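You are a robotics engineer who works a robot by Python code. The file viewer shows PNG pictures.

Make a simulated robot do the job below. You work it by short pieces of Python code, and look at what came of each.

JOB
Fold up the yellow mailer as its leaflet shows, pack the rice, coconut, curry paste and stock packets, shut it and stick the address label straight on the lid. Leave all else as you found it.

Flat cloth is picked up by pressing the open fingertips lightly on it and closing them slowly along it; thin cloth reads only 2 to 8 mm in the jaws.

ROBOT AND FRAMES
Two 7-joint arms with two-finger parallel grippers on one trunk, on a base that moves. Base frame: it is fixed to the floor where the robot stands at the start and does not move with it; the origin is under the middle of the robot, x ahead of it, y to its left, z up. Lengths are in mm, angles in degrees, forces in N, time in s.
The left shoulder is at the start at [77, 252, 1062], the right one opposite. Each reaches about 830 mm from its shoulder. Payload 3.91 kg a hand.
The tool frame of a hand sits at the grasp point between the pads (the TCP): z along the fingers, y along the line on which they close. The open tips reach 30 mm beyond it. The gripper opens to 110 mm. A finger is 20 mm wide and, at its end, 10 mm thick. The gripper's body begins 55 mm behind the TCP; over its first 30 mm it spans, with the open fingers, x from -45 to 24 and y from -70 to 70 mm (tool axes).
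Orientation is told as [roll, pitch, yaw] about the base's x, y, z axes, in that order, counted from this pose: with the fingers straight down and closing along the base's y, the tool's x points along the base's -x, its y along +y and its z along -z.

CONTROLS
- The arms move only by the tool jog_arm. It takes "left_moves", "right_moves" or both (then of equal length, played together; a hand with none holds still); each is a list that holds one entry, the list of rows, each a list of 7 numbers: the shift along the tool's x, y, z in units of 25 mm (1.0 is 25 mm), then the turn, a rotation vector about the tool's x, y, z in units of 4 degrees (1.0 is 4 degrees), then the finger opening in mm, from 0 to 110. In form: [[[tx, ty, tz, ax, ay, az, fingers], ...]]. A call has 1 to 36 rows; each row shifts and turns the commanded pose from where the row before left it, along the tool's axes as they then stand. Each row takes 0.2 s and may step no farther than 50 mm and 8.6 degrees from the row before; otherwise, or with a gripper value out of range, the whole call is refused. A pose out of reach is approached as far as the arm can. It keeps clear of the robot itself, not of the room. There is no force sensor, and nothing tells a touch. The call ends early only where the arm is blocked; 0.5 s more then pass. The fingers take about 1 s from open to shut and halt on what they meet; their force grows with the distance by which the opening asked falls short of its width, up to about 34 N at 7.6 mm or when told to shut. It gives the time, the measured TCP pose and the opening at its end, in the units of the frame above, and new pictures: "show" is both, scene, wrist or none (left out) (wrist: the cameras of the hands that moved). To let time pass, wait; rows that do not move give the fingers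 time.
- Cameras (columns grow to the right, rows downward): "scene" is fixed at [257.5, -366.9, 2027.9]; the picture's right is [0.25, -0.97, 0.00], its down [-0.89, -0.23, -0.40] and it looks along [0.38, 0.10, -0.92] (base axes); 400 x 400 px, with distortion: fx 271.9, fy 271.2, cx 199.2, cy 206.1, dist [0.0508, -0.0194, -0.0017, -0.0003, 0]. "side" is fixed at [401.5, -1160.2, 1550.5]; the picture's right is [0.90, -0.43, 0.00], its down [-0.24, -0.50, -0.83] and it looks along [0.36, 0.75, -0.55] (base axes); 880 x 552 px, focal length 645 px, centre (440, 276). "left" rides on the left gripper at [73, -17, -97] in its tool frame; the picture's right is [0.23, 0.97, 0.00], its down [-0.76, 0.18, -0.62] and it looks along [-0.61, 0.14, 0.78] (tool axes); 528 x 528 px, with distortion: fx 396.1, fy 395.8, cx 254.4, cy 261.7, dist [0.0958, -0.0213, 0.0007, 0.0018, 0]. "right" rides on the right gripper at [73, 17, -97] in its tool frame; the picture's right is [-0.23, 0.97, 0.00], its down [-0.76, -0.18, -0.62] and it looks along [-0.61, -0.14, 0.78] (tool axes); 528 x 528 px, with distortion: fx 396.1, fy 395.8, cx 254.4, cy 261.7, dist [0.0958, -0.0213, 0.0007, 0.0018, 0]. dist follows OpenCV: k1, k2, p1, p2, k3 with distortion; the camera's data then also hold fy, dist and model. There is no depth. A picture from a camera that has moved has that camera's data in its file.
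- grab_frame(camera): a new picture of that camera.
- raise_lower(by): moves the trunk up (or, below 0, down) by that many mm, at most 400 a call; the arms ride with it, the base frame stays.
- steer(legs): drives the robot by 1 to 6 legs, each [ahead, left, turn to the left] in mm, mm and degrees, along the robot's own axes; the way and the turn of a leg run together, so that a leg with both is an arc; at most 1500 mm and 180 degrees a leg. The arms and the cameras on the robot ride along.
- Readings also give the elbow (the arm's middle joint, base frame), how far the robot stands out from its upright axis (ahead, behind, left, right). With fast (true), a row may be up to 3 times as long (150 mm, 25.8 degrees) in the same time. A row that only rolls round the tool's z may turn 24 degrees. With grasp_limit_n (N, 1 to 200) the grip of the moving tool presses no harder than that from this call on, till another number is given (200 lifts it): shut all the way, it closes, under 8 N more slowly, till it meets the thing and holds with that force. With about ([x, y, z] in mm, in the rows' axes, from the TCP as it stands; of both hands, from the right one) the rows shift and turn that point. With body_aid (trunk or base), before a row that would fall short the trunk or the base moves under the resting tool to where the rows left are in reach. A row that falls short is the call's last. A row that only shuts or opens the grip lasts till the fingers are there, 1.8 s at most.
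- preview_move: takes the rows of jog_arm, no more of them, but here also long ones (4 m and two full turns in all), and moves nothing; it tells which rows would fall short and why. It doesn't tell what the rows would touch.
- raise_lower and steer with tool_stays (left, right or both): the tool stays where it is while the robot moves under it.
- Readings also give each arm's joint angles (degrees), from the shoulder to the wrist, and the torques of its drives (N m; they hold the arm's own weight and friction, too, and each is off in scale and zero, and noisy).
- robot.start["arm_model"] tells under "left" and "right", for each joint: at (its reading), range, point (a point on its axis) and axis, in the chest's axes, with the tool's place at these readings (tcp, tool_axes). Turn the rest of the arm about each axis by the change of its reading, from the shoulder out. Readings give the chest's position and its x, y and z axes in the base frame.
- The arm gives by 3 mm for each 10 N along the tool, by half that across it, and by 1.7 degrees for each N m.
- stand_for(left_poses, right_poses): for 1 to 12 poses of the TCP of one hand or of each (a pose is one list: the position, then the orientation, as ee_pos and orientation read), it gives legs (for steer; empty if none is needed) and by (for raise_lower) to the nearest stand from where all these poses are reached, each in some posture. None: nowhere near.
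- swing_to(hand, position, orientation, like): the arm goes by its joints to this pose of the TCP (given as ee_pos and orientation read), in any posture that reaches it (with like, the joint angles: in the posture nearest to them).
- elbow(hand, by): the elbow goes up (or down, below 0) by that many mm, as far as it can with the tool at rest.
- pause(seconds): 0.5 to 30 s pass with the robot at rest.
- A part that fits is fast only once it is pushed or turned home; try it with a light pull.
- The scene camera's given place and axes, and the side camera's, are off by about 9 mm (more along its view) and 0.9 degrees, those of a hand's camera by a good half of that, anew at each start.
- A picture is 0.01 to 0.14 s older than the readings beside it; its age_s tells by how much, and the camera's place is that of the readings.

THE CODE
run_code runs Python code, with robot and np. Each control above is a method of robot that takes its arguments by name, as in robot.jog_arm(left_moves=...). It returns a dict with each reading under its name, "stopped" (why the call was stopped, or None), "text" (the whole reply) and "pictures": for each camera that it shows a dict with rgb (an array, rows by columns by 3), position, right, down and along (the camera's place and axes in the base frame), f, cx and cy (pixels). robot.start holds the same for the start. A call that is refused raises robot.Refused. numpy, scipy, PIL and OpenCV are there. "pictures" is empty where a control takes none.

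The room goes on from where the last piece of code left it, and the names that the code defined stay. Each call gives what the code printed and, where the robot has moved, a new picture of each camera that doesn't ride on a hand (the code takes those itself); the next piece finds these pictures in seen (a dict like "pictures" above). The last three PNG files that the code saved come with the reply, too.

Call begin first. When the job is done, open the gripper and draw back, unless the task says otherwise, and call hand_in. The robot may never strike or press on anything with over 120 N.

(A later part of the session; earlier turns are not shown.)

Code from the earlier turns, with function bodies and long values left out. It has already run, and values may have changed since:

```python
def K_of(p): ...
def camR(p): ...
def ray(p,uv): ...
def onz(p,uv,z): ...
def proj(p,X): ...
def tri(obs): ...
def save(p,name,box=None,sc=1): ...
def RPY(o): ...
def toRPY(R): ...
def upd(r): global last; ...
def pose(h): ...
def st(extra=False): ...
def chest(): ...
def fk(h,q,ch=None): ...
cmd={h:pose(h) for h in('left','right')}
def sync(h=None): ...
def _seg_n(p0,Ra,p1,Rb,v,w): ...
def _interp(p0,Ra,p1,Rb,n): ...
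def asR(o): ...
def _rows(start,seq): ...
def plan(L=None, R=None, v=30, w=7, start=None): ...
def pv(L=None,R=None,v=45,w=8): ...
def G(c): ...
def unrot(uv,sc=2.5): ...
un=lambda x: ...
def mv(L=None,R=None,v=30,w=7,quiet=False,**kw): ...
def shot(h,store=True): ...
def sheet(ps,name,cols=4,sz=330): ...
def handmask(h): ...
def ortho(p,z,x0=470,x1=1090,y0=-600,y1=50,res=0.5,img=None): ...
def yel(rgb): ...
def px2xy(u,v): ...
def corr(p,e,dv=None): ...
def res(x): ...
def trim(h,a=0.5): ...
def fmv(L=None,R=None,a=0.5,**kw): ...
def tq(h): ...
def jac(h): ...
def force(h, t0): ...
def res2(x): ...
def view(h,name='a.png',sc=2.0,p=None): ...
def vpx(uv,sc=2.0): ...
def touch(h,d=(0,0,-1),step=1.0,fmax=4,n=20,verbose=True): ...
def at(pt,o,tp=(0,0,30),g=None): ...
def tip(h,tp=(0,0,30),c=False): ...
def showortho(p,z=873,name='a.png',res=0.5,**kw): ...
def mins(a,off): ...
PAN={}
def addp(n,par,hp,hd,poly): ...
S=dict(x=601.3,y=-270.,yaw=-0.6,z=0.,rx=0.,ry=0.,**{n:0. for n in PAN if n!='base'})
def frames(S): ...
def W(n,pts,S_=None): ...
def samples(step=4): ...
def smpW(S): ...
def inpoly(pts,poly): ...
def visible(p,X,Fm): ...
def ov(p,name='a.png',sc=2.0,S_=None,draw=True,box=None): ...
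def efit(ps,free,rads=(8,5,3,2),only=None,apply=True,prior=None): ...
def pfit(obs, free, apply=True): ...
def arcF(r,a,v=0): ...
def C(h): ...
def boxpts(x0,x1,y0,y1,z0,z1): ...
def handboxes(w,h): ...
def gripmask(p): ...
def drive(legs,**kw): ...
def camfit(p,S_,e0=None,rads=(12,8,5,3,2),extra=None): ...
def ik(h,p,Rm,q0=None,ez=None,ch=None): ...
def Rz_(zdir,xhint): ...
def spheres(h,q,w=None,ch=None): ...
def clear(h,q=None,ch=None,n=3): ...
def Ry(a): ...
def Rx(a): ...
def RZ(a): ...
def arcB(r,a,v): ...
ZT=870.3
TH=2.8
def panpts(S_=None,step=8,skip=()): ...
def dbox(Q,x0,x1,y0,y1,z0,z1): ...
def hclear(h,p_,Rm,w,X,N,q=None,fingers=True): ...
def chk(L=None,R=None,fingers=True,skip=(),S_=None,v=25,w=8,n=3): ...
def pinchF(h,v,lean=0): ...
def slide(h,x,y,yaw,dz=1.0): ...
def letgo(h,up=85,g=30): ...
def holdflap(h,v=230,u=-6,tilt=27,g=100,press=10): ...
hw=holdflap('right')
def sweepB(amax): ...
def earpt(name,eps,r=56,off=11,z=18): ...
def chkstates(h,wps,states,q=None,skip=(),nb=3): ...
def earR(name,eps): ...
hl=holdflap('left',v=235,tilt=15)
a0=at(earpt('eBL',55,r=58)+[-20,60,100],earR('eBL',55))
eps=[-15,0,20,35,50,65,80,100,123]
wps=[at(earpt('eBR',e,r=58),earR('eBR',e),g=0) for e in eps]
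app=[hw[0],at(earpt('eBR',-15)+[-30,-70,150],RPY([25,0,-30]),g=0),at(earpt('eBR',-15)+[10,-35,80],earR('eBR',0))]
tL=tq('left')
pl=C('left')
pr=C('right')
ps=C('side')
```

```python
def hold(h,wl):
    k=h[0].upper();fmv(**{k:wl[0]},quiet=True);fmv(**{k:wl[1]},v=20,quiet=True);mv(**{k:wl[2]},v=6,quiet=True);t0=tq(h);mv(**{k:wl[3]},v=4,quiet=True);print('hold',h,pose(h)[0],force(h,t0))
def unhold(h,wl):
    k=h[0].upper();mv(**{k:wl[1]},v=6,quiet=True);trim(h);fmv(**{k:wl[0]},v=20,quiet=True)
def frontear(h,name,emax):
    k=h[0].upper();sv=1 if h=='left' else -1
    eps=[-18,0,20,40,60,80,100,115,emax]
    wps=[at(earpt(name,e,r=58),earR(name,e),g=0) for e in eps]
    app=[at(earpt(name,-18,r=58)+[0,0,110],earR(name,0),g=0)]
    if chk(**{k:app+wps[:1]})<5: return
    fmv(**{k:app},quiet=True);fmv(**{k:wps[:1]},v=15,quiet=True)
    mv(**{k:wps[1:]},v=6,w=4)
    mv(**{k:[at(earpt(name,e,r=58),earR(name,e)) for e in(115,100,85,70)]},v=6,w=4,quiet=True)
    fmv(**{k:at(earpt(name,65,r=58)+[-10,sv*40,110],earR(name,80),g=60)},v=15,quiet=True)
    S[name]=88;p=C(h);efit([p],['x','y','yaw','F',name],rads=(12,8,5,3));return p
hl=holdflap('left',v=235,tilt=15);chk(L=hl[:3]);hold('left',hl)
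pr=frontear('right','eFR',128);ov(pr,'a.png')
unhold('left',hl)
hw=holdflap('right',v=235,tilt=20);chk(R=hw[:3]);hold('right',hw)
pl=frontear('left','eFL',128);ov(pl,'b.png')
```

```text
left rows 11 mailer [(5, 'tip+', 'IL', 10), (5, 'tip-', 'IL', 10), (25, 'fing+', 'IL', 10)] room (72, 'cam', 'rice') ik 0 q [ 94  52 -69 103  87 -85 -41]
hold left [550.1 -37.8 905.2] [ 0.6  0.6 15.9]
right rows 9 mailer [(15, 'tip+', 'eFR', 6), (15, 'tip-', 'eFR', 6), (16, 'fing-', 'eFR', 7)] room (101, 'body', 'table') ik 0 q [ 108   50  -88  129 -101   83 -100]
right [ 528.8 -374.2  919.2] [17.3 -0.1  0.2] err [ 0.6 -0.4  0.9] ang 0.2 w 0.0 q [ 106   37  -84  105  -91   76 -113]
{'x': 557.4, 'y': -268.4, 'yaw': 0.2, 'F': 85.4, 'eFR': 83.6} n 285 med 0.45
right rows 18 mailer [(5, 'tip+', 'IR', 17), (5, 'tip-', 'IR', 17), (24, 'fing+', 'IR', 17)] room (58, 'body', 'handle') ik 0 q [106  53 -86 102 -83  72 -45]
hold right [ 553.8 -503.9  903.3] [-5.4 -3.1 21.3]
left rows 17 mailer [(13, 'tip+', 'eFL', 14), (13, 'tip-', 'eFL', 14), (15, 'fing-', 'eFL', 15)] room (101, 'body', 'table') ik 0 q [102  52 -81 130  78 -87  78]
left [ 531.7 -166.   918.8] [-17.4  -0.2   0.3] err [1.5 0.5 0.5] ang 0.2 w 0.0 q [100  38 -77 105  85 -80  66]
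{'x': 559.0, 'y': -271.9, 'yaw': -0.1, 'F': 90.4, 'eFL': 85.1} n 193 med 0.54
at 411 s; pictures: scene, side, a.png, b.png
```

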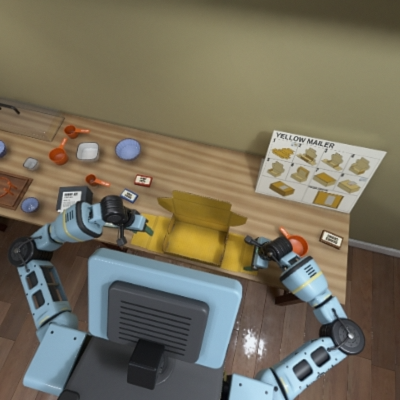

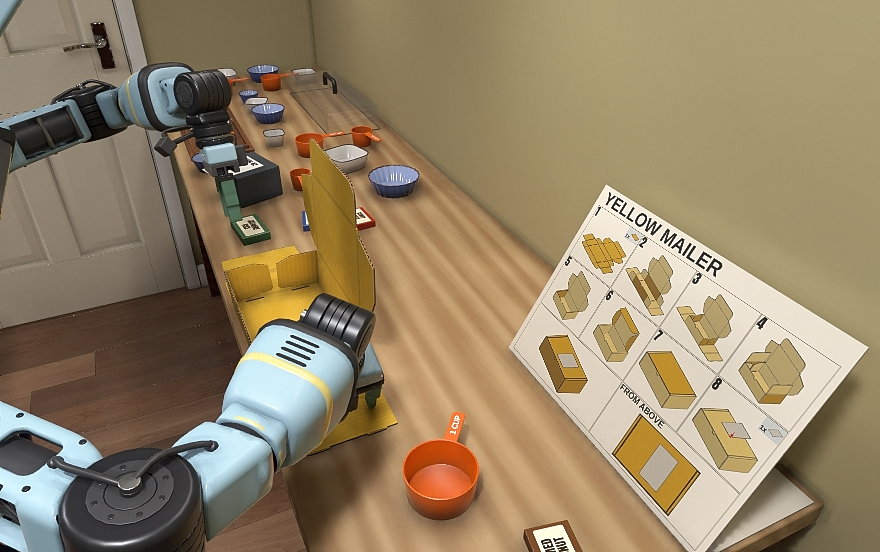

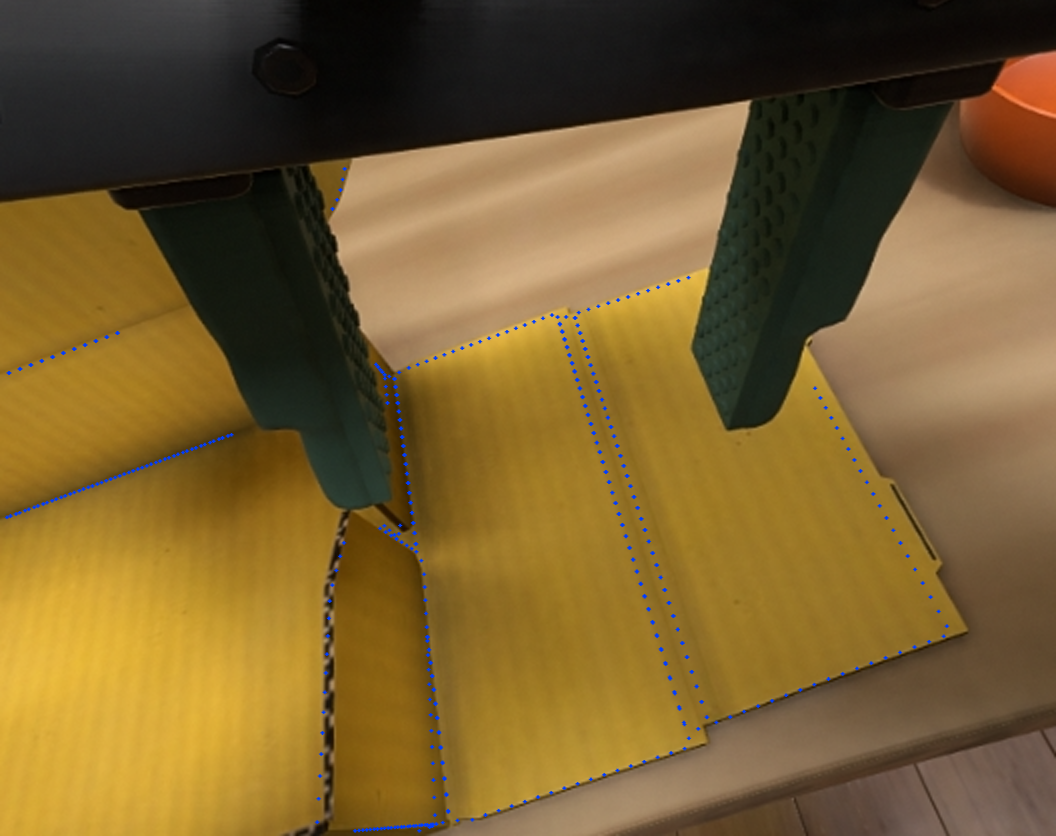

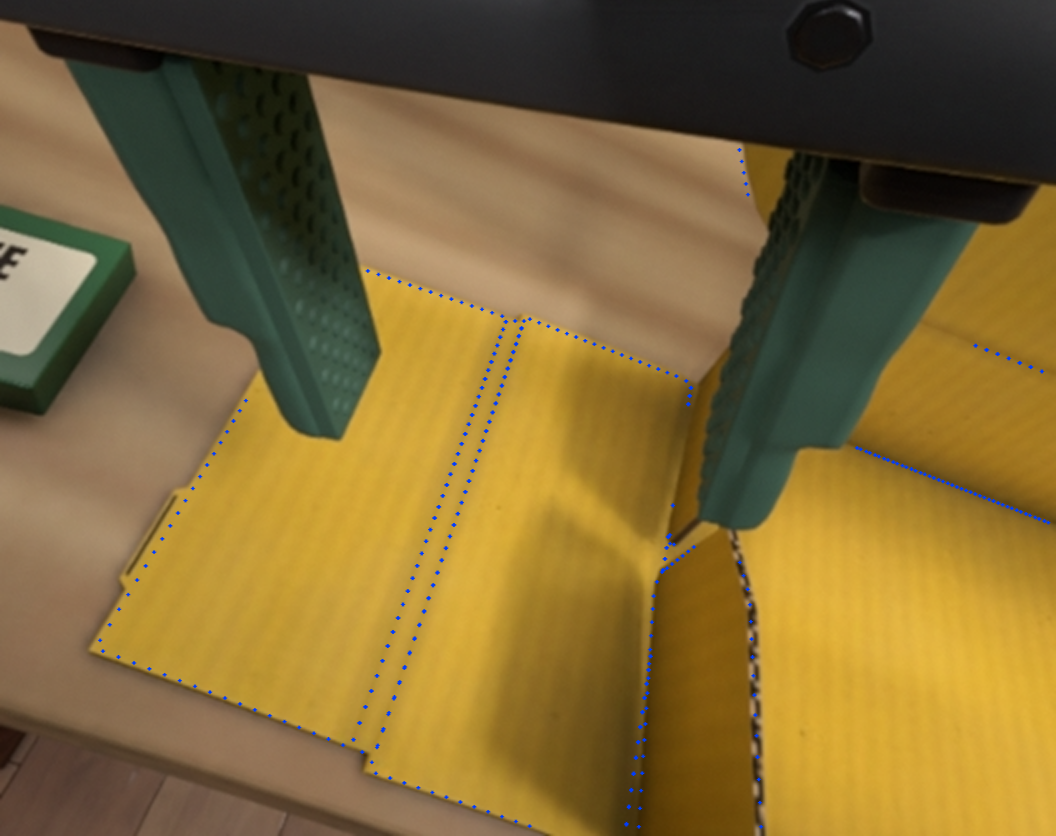

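```python
unhold('right',hw)
fmv(L=([500,-40,1040],[-10,0,-55],100),R=([500,-510,1040],[10,0,40],100),quiet=True)
pl=C('left');pr=C('right');ps=C('side');pc=C('scene')
efit([pl,pr,ps],['x','y','yaw','B','lid','F','eBL','eBR','eFL','eFR']);ov(pl,'a.png');ov(pr,'b.png')
```

```text
{'x': 558.2, 'y': -271.7, 'yaw': 0.2, 'B': 88.3, 'lid': 0.5, 'F': 84.8, 'eBL': 86.8, 'eBR': 90.0, 'eFL': 83.5, 'eFR': 87.0} n 1050 med 0.48
at 419 s; pictures: scene, side, a.png, b.png
```

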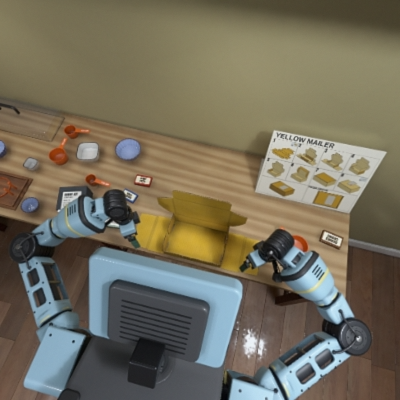

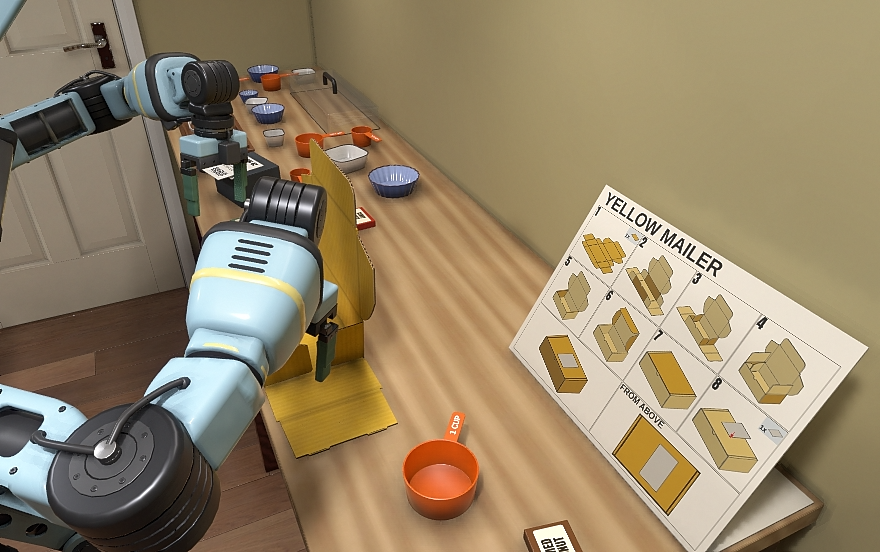

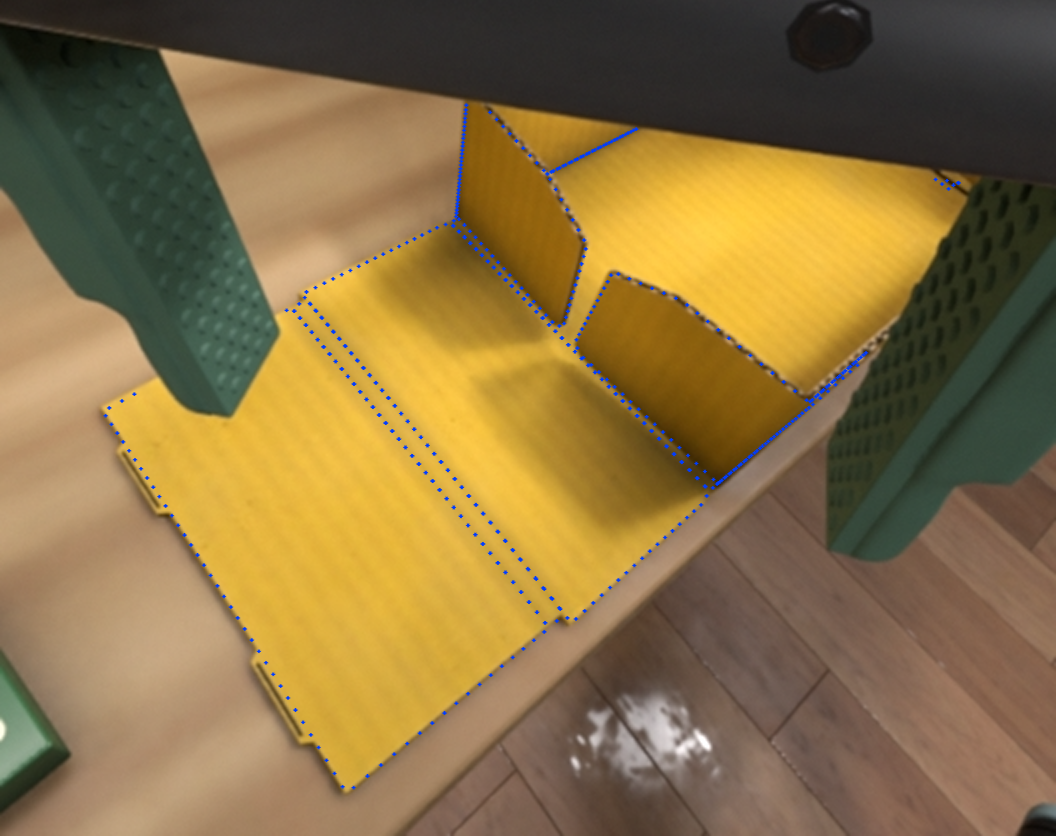

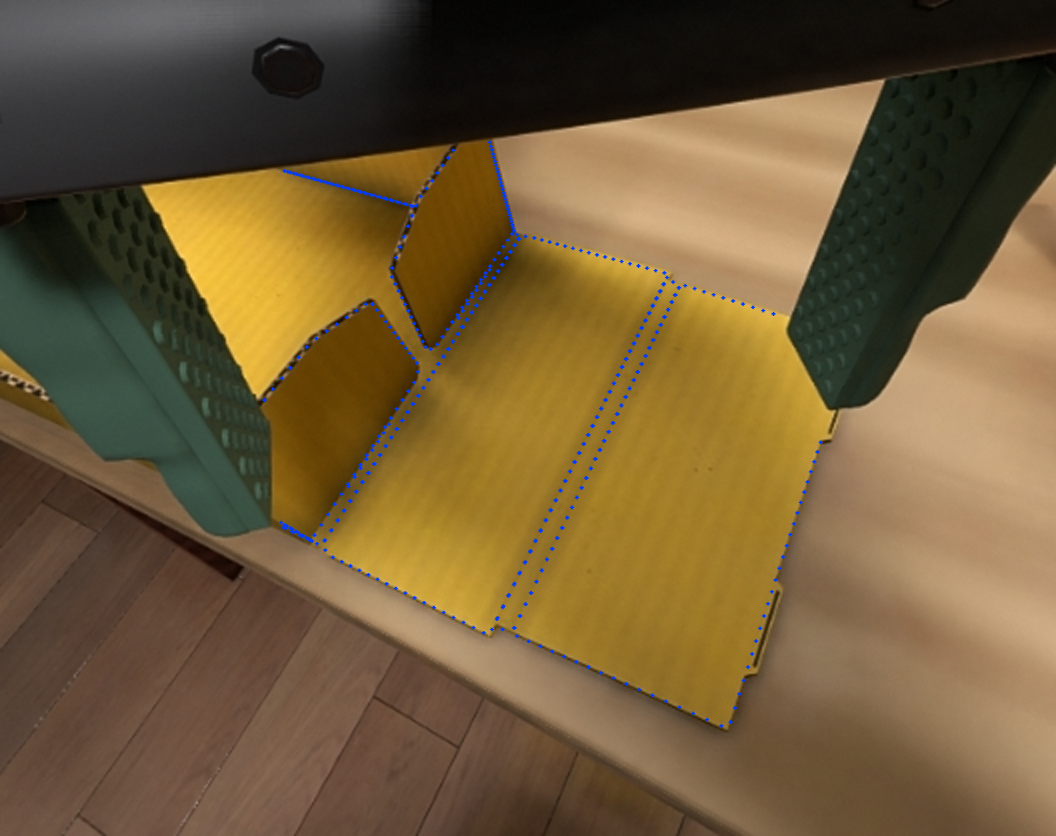

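```python
gp=W('F',[-79.3-45,-20])
chk(R=[([470,-400,1030],[0,0,-30],30),([gp[0],gp[1],1000],[0,0,-90],30)])
fmv(R=([470,-400,1030],[0,0,-30],30),quiet=True)
pinchF('right',-20)
mv(R=at(W('base',[-79.3,-20]),Ry(2)@cmd['right'][1],(0,0,922-871.7)),v=2,w=1)
slide('right',519,-272,0,dz=0);letgo('right')
drive([[-80,0,0]])
def holdbase(h,v,u=-4,g=80,press=10,tilt=0,yaw=-90):
    sg=1 if h=='left' else -1
    RH=RZ(S['yaw'])@Rx(-sg*tilt)@RPY([0,0,yaw]);e=np.array([10.,0,30]) if tilt else np.array([0,0,30.])
    if tilt and (RH@e)[2]>(RH@(e*[-1,1,1]))[2]: e[0]=-10
    pt=W('base',[u,v]);pt[2]=ZT+TH
    return [at(pt+[0,0,d],RH,e,g) for d in(115,20,4,-press)]
fmv(L=([440,-40,1030],[-10,0,-55],100),quiet=True)
pl=C('left');pr=C('right');ps=C('side');S['F']=88
efit([pl,pr,ps],['x','y','yaw','B','lid','F','eBL','eBR','eFL','eFR']);ov(pl,'a.png')
```

```text
right rows 17 mailer [(28, 'tip-', 'F', 16), (30, 'tip+', 'F', 16), (46, 'fing-', 'F', 16)] room (185, 'body', 'table') ik 0 q [121  17 -87 104 -85  93  -3]
right [ 475.4 -290.9 1000.2] [ -0.1   0.1 -90. ] err [0.5 1.  0.2] ang 0.2 w 29.6 q [120  17 -87 104 -85  93  -3]
right [ 476.2 -292.4  922.1] [ -0.1   0.1 -89.8] err [ 1.3 -0.5  0.1] ang 0.1 w 29.6 q [115  17 -94 105 -92  86  -3]
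grip 2.7
right [ 480.6 -292.5  921.7] [ -1.7   0.1 -89.8] err [-0.2 -0.6 -0.3] ang 0.4 w 2.7 q [114  17 -93 102 -91  87  -5]
right [ 441.  -292.2  921.1] [ -1.6   0.1 -90. ] err [-0.5 -0.2 -0.9] ang 0.5 w 2.7 q [114  18 -93 110 -92  87   2]
right [ 441.9 -291.5 1007.8] [ -1.9   0.1 -89.9] err [0.4 0.5 0.8] ang 0.2 w 29.5 q [121  18 -86 110 -82  94   2]
None [-34.0, -275.3, 0.2]
{'x': 519.9, 'y': -272.1, 'yaw': 0.1, 'B': 88.4, 'lid': 0.1, 'F': 88.6, 'eBL': 86.1, 'eBR': 91.4, 'eFL': 84.3, 'eFR': 89.6} n 1868 med 0.53
at 435 s; pictures: scene, side, a.png
```

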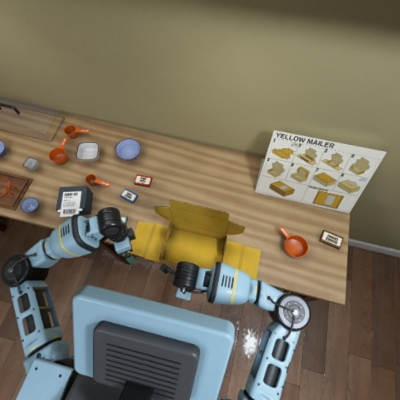

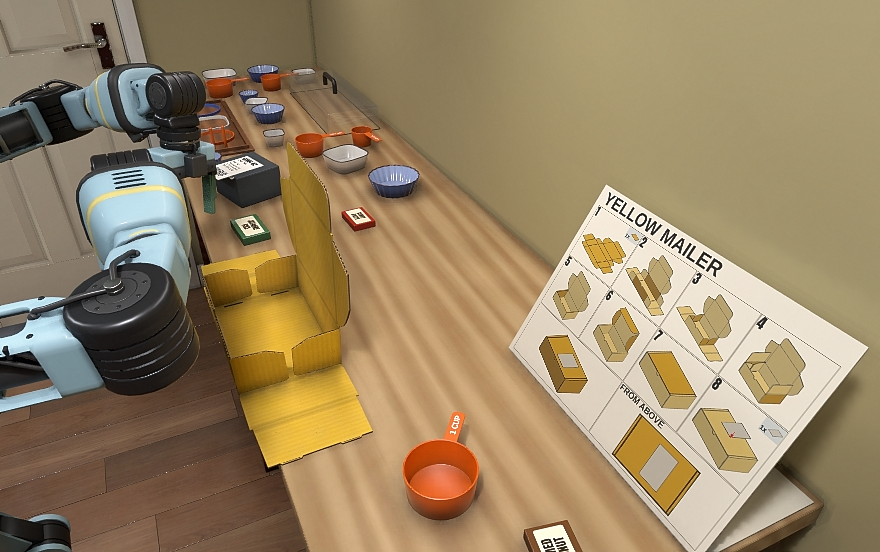

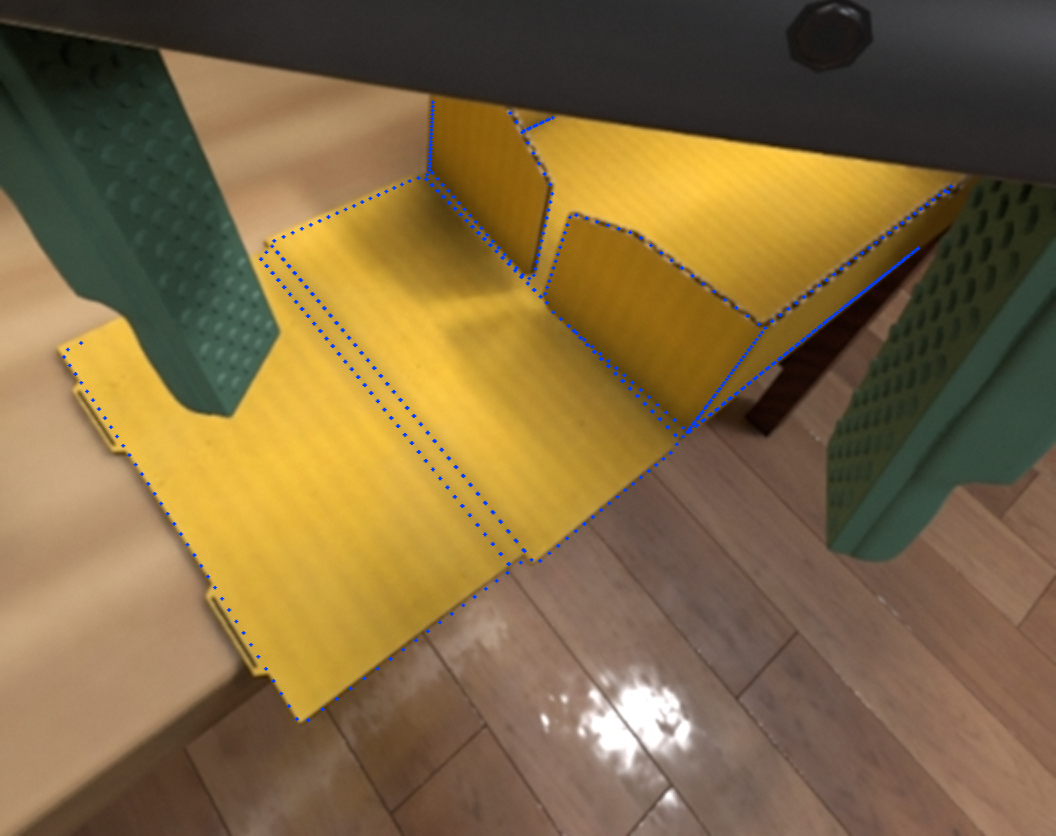

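```python
def dense(n):
    pn=PAN[n]
    if 'dense' not in pn:
        q=pn['poly'];g=np.array([[a,b,0] for a in np.arange(q[:,0].min(),q[:,0].max(),2.5) for b in np.arange(q[:,1].min(),q[:,1].max(),2.5)])
        ed=np.concatenate([a+(b-a)*np.linspace(0,1,max(2,int(np.linalg.norm(b-a))))[:,None] for a,b in zip(q,np.roll(q,-1,0))])
        pn['dense']=np.r_[g[inpoly(g,q)],ed]
    return pn['dense']
def fdist(p_,Rm,w,X,which=(1,-1)):
    Q=(X-p_)@Rm;d=1e9
    for g in which:
        for t_,z0,z1 in((10,10,30),(15,-20,10),(20,-55,-20)):
            d=min(d,dbox(Q,-10,10,*sorted((g*w/2,g*(w/2+t_))),z0,z1).min())
    return d
def contact(Rm,pt,dirn,pans,stt,w=0,tp=(0,0,30),which=(1,-1),gap=1.4):
    S2=dict(S);S2.update(stt);X=np.concatenate([W(n,dense(n),S2) for n in pans]);dirn=np.array(dirn)/np.linalg.norm(dirn)
    k=60.
    for i in range(60):
        d=fdist(pt+dirn*k-Rm@np.array(tp,float),Rm,w,X,which)-gap
        if d<0.1: break
        k-=d
    return at(pt+dirn*k,Rm,tp,w)
def nrm(n,stt):
    S2=dict(S);S2.update(stt);return -frames(S2)[n][0][:,2]   # outer side of a panel
def SS(stt):
    S2=dict(S);S2.update(stt);return S2
def flappath(sn,ths):
    sv=1 if sn=='L' else -1;wps=[]
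    for th in ths:
        stt={'O'+sn:th};Rm=RZ(S['yaw']-sv*np.interp(th,[0,90],[0,12]))@RPY([0,-50,0])
        wps.append(contact(Rm,W('O'+sn,[-73,sv*(123.2+np.interp(th,[0,90],[60,48]))],SS(stt)),nrm('O'+sn,stt),['O'+sn,'S'+sn,'I'+sn],stt))
    return wps
ths=[-4,0,10,20,30,45,60,75,85,90]
wps=flappath('L',ths)
app=[(wps[0][0]+[-60,0,120],wps[0][1],0),(wps[0][0]+[-45,0,0],wps[0][1],0),wps[0]]
print([w_[0]+w_[1]@[-10,0,30] for w_ in wps[:3]])
hb=holdbase('right',-10)
chk(R=hb[:3]);chk(L=app)
chkstates('left',wps,[{'OL':t} for t in ths],nb=1)
```

```text
[array([453. , -90.8, 852.6]), array([453. , -89. , 857.7]), array([453. , -87.3, 866.4])]
right rows 12 mailer [(5, 'tip+', 'base', 11), (5, 'tip-', 'base', 11), (16, 'body', 'lid', 11)] room (92, 'body', 'table') ik 0 q [113   9 -93  73 -92  86 -25]
left rows 17 mailer [(5, 'fing+', 'OL', 16), (5, 'fing-', 'OL', 16), (6, 'tip+', 'OL', 16)] room (146, 'body', 'rice') ik 51 q [ 122   40 -131  134   14  -79  119]
{'OL': -4} [(1, 'fing+', 'OL')] | nonfinger [(28, 'body', 'eFL')] [(146, 'body', 'rice')] ik 0 [ 72  49 -76 134   6 -86  80]
{'OL': 0} [(1, 'fing+', 'OL')] | nonfinger [(28, 'body', 'F')] [(147, 'body', 'rice')] ik 0 [ 72  49 -76 135   7 -86  80]
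{'OL': 10} [(1, 'fing-', 'OL')] | nonfinger [(30, 'body', 'F')] [(147, 'body', 'rice')] ik 0 [ 73  51 -75 136   9 -85  79]
{'OL': 20} [(2, 'fing-', 'OL')] | nonfinger [(34, 'body', 'F')] [(150, 'body', 'rice')] ik 0 [ 74  52 -74 137  11 -85  78]
{'OL': 30} [(2, 'tip-', 'OL')] | nonfinger [(38, 'body', 'IL')] [(154, 'body', 'rice')] ik 0 [ 75  52 -74 138  13 -84  77]
{'OL': 45} [(2, 'tip-', 'OL')] | nonfinger [(31, 'body', 'IL')] [(163, 'body', 'rice')] ik 0 [ 77  52 -73 139  16 -85  75]
{'OL': 60} [(1, 'tip-', 'OL')] | nonfinger [(31, 'body', 'IL')] [(175, 'body', 'rice')] ik 0 [ 79  51 -72 140  18 -85  73]
{'OL': 75} [(2, 'tip-', 'OL')] | nonfinger [(34, 'body', 'IL')] [(186, 'body', 'rice')] ik 0 [ 81  49 -72 140  20 -86  72]
{'OL': 85} [(2, 'tip-', 'OL')] | nonfinger [(36, 'body', 'IL')] [(190, 'body', 'rice')] ik 0 [ 81  47 -72 140  20 -86  71]
{'OL': 90} [(2, 'tip-', 'OL')] | nonfinger [(37, 'body', 'IL')] [(192, 'body', 'rice')] ik 0 [ 81  47 -72 139  21 -86  71]
at 435 s; pictures: none, as the robot has not moved
```

```python
drive([[-55,0,0]])
app=[(wps[0][0]+[-40,0,120],RPY([0,-25,0]),0),(wps[0][0]+[-35,0,10],wps[0][1],0),wps[0]]
a=chk(L=app);b=chk(R=hb[:3])
```

```text
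None [-88.7, -275.6, -0.1]
left rows 15 mailer [(5, 'fing+', 'OL', 14), (5, 'fing-', 'OL', 14), (6, 'tip+', 'OL', 14)] room (146, 'body', 'rice') ik 0 q [ 91  47 -92 125  14 -77  89]
right rows 14 mailer [(5, 'tip+', 'base', 13), (5, 'tip-', 'base', 13), (16, 'body', 'lid', 13)] room (92, 'body', 'table') ik 0 q [113   2 -92  54 -91  86 -38]
at 436 s; pictures: scene, side
```

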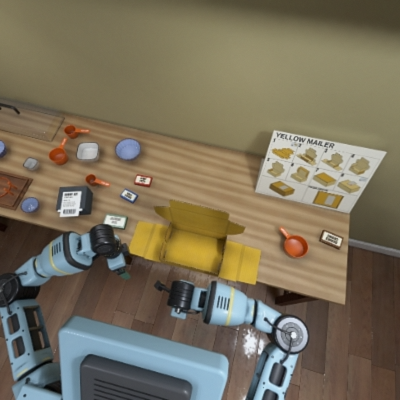

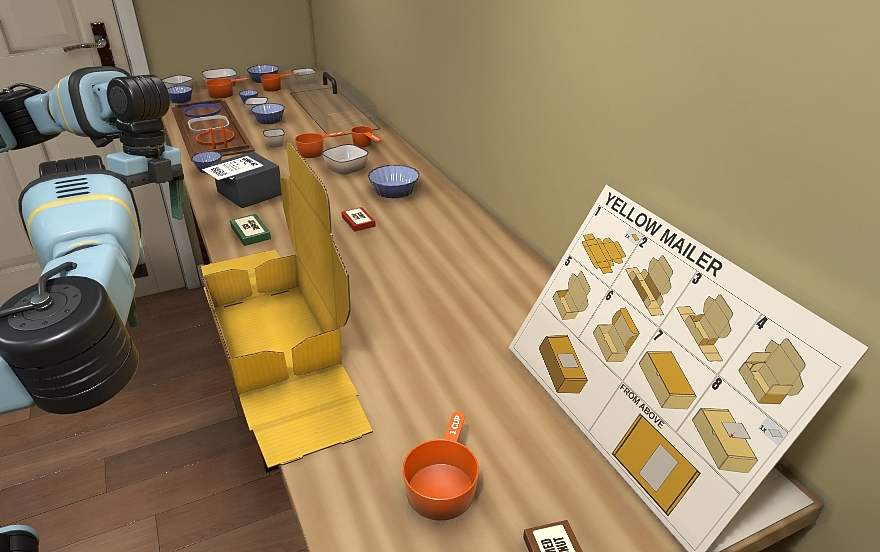

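```python
hb=holdbase('right',-10,u=-2,g=76)
hold('right',hb)
fmv(L=app[:2],v=20);fmv(L=app[2],v=8);tL=tq('left')
mv(L=wps[1:7],v=6,w=3);print(force('left',tL))
pl=C('left');ps=C('side');pc=C('scene');S['OL']=60
ov(pl,'a.png');ov(ps,'b.png',box=(160,120,460,480),sc=3)
```

```text
hold right [ 517.6 -281.8  902.4] [-1.6 -3.6 18.8]
left [389.2 -90.3 871.7] [ -0.2 -50.1   0.3] err [ 0.6  0.5 -2.5] ang 0.2 w 0.3 q [ 91  49 -94 131  12 -82  91]
left [425.3 -90.2 861.8] [  0.  -50.1   0.1] err [ 1.7  0.6 -2.4] ang 0.1 w 0.3 q [ 91  48 -93 124  13 -76  89]
left [ 424.5 -103.7  926.5] [  0.1 -49.9  -7.9] err [ 0.6  0.1 -0.2] ang 0.2 w 0.3 q [ 99  50 -90 129  24 -74  80]
[-5.8  3.4 -0.6]
at 450 s; pictures: scene, side, a.png, b.png
```

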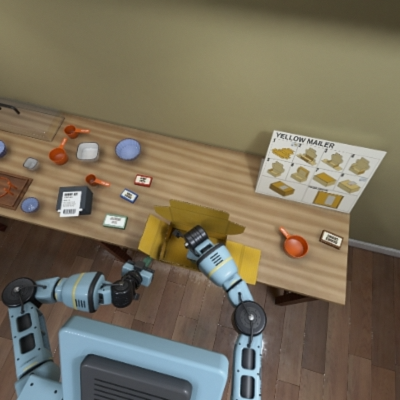

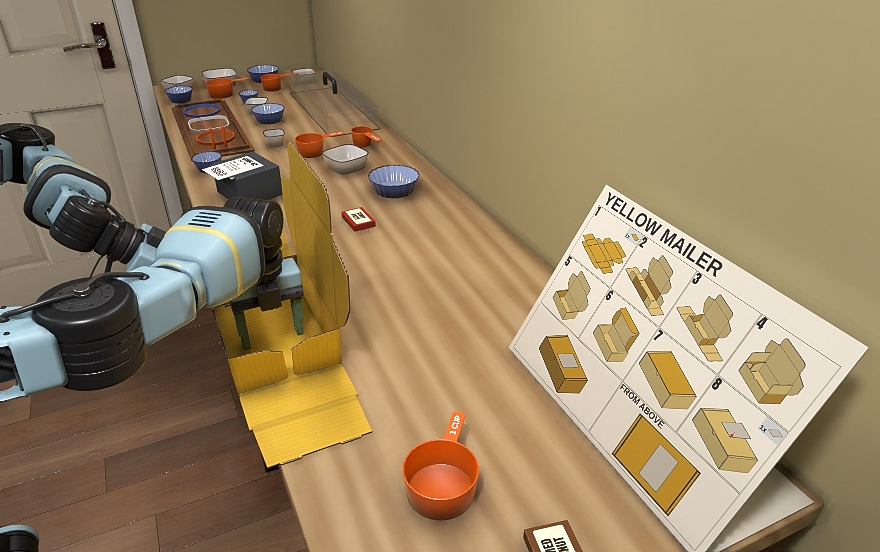

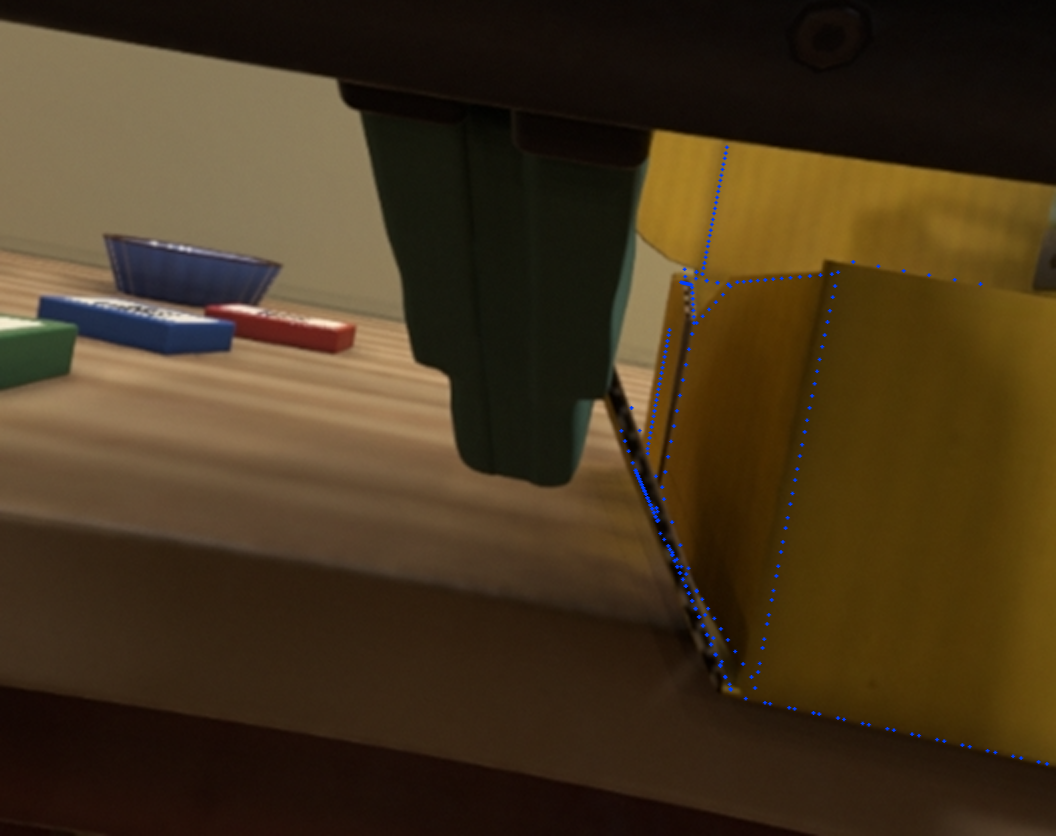

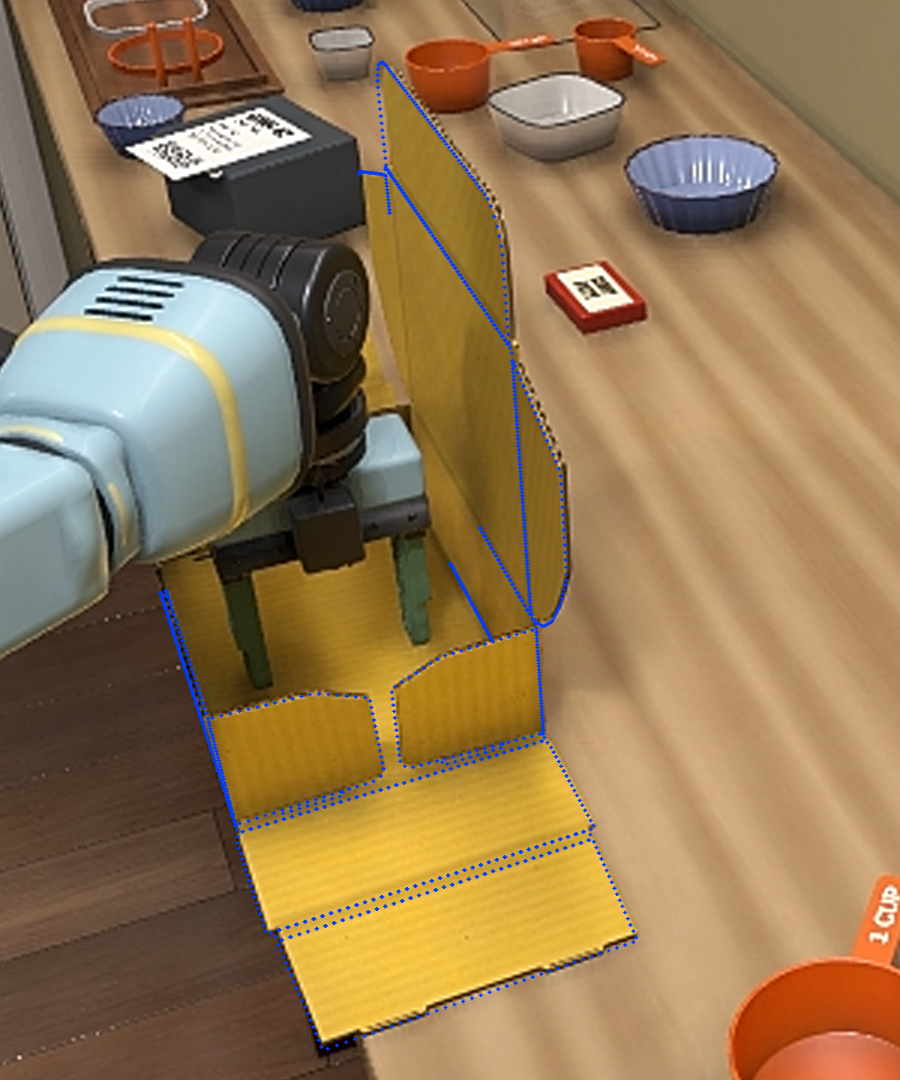

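```python
for w_,t in zip(wps[7:],ths[7:]):
    mv(L=w_,v=5,w=3,quiet=True);print(t,force('left',tL))
pl=C('left');S['OL']=90;S['eFL']=90;S['eBL']=90;ov(pl,'a.png')
mv(L=[wps[7],wps[6],wps[5],wps[4]],v=6,w=3,quiet=True)
fmv(L=(wps[4][0]+[-35,25,0],),v=12,quiet=True)
fmv(L=([400,-20,1000],[0,-20,-20],100),v=20,quiet=True)
pl=C('left');pc=C('scene');S['OL']=55;S['eFL']=88;S['eBL']=88;ov(pl,'b.png')
```

```text
75 [-2.6  2.5 -1.7]
85 [-3.3  4.8  0.3]
90 [-1.7  3.8 -1.5]
at 458 s; pictures: scene, side, a.png, b.png
```

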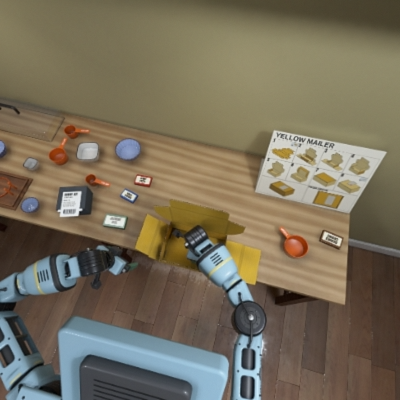

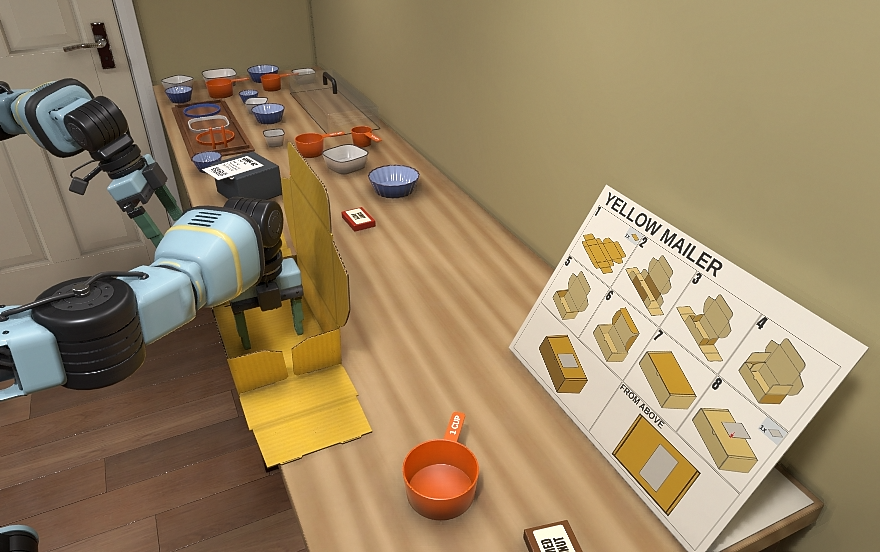

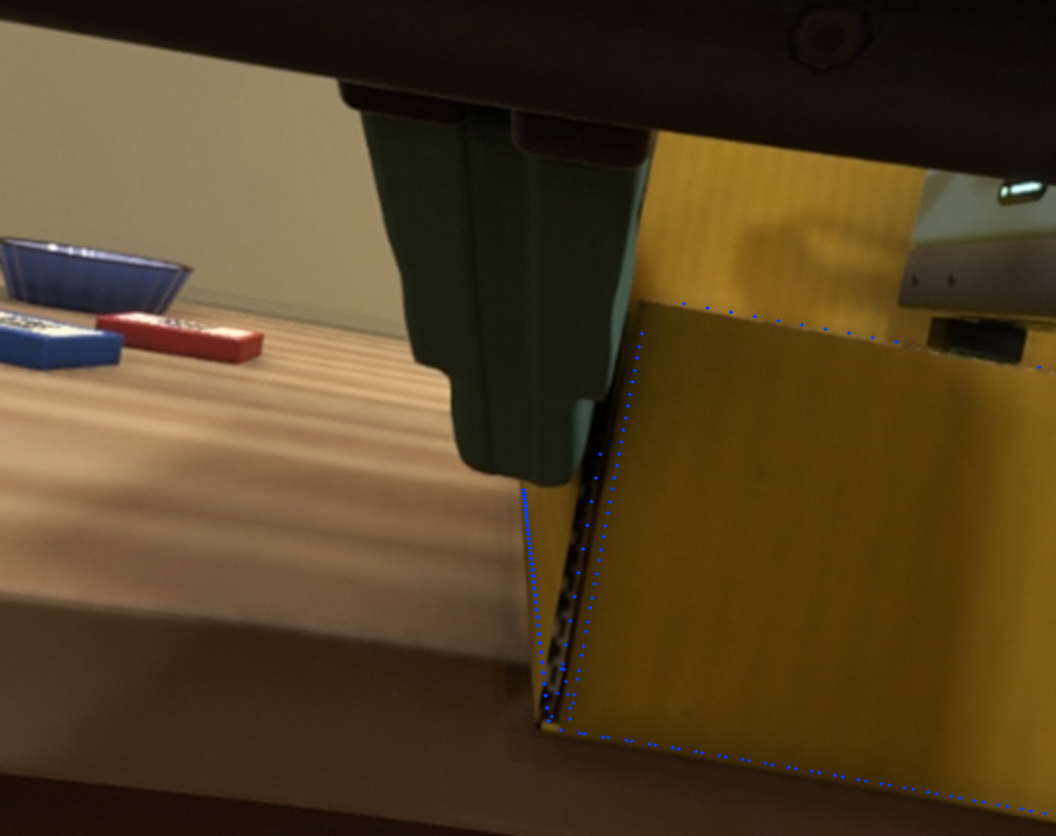

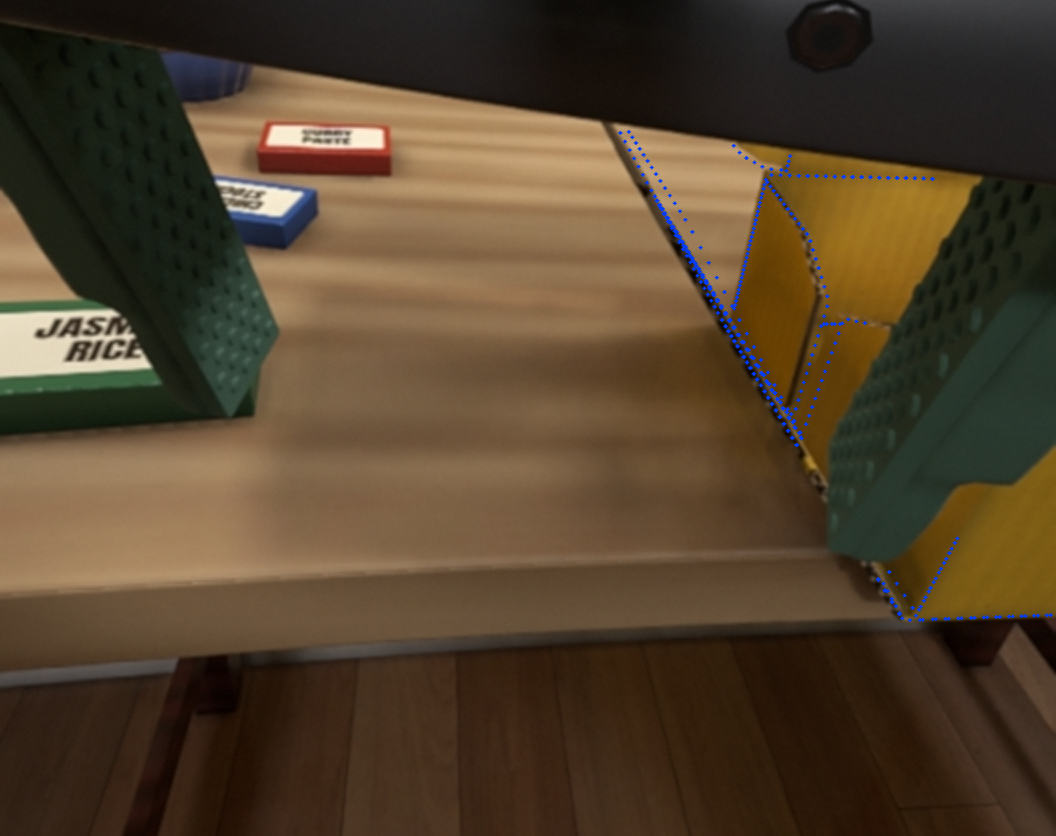

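```python
S.update(OL=54,eFL=86,eBL=87)
unhold('right',hb)
wpr=flappath('R',ths)
appr=[([400,-420,1030],RPY([0,-10,-30]),0),(wpr[0][0]+[-40,0,120],RPY([0,-25,0]),0),(wpr[0][0]+[-35,0,10],wpr[0][1],0),wpr[0]]
hbl=holdbase('left',10,u=-2,g=76)
pre=([400,-200,1060],RPY([0,0,-70]),76)
a=chk(R=appr);b=chk(L=[pre]+hbl[:3])
if min(a,b)>3:
    fmv(R=appr[:2],quiet=True);fmv(L=pre,quiet=True);hold('left',hbl)
    fmv(R=appr[2],v=20);fmv(R=appr[3],v=8);tR=tq('right')
    mv(R=wpr[1:7],v=6,w=3)
    for w_,t in zip(wpr[7:],ths[7:]):
        mv(R=w_,v=5,w=3,quiet=True);print(t,force('right',tR))
    pr=C('right');S['OR']=90;ov(pr,'a.png')
    mv(R=[wpr[7],wpr[6],wpr[5],wpr[4]],v=6,w=3,quiet=True)
    fmv(R=(wpr[4][0]+[-35,-25,0],),v=12,quiet=True)
    fmv(R=([380,-450,1020],[0,-15,10],100),v=20,quiet=True)
    pr=C('right');S['OR']=54;ov(pr,'b.png')
```

```text
right rows 20 mailer [(5, 'fing+', 'OR', 19), (5, 'fing-', 'OR', 19), (6, 'tip+', 'OR', 19)] room (205, 'body', 'table') ik 0 q [ 121   38 -128  124 -162   71  -66]
left rows 19 mailer [(4, 'tip+', 'IL', 2), (5, 'tip+', 'base', 18), (5, 'tip-', 'base', 18)] room (92, 'body', 'table') ik 0 q [112   2 -91  54  87 -86 -38]
hold left [ 516.9 -262.1  902.8] [-2.4  3.7 21.1]
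right [ 387.1 -453.4  875.3] [  0.1 -49.9  -0.2] err [-2.   0.3  1.1] ang 0.2 w 0.0 q [ 114   43 -119  131 -164   79  -72]
right [ 425.4 -452.9  863.1] [  0.1 -49.9   0.3] err [ 1.3  0.8 -1.1] ang 0.3 w 0.0 q [ 113   42 -118  124 -163   72  -74]
right [ 425.  -440.9  926. ] [ -0.5 -49.9   8.4] err [ 0.6 -0.2 -0.7] ang 0.3 w 0.0 q [ 122   45 -117  128 -155   68  -83]
75 [-4.8 -4.2  0.6]
85 [-4.5 -3.9 -0.9]
90 [-6.6 -4.9  1. ]
at 487 s; pictures: scene, side, a.png, b.png
```

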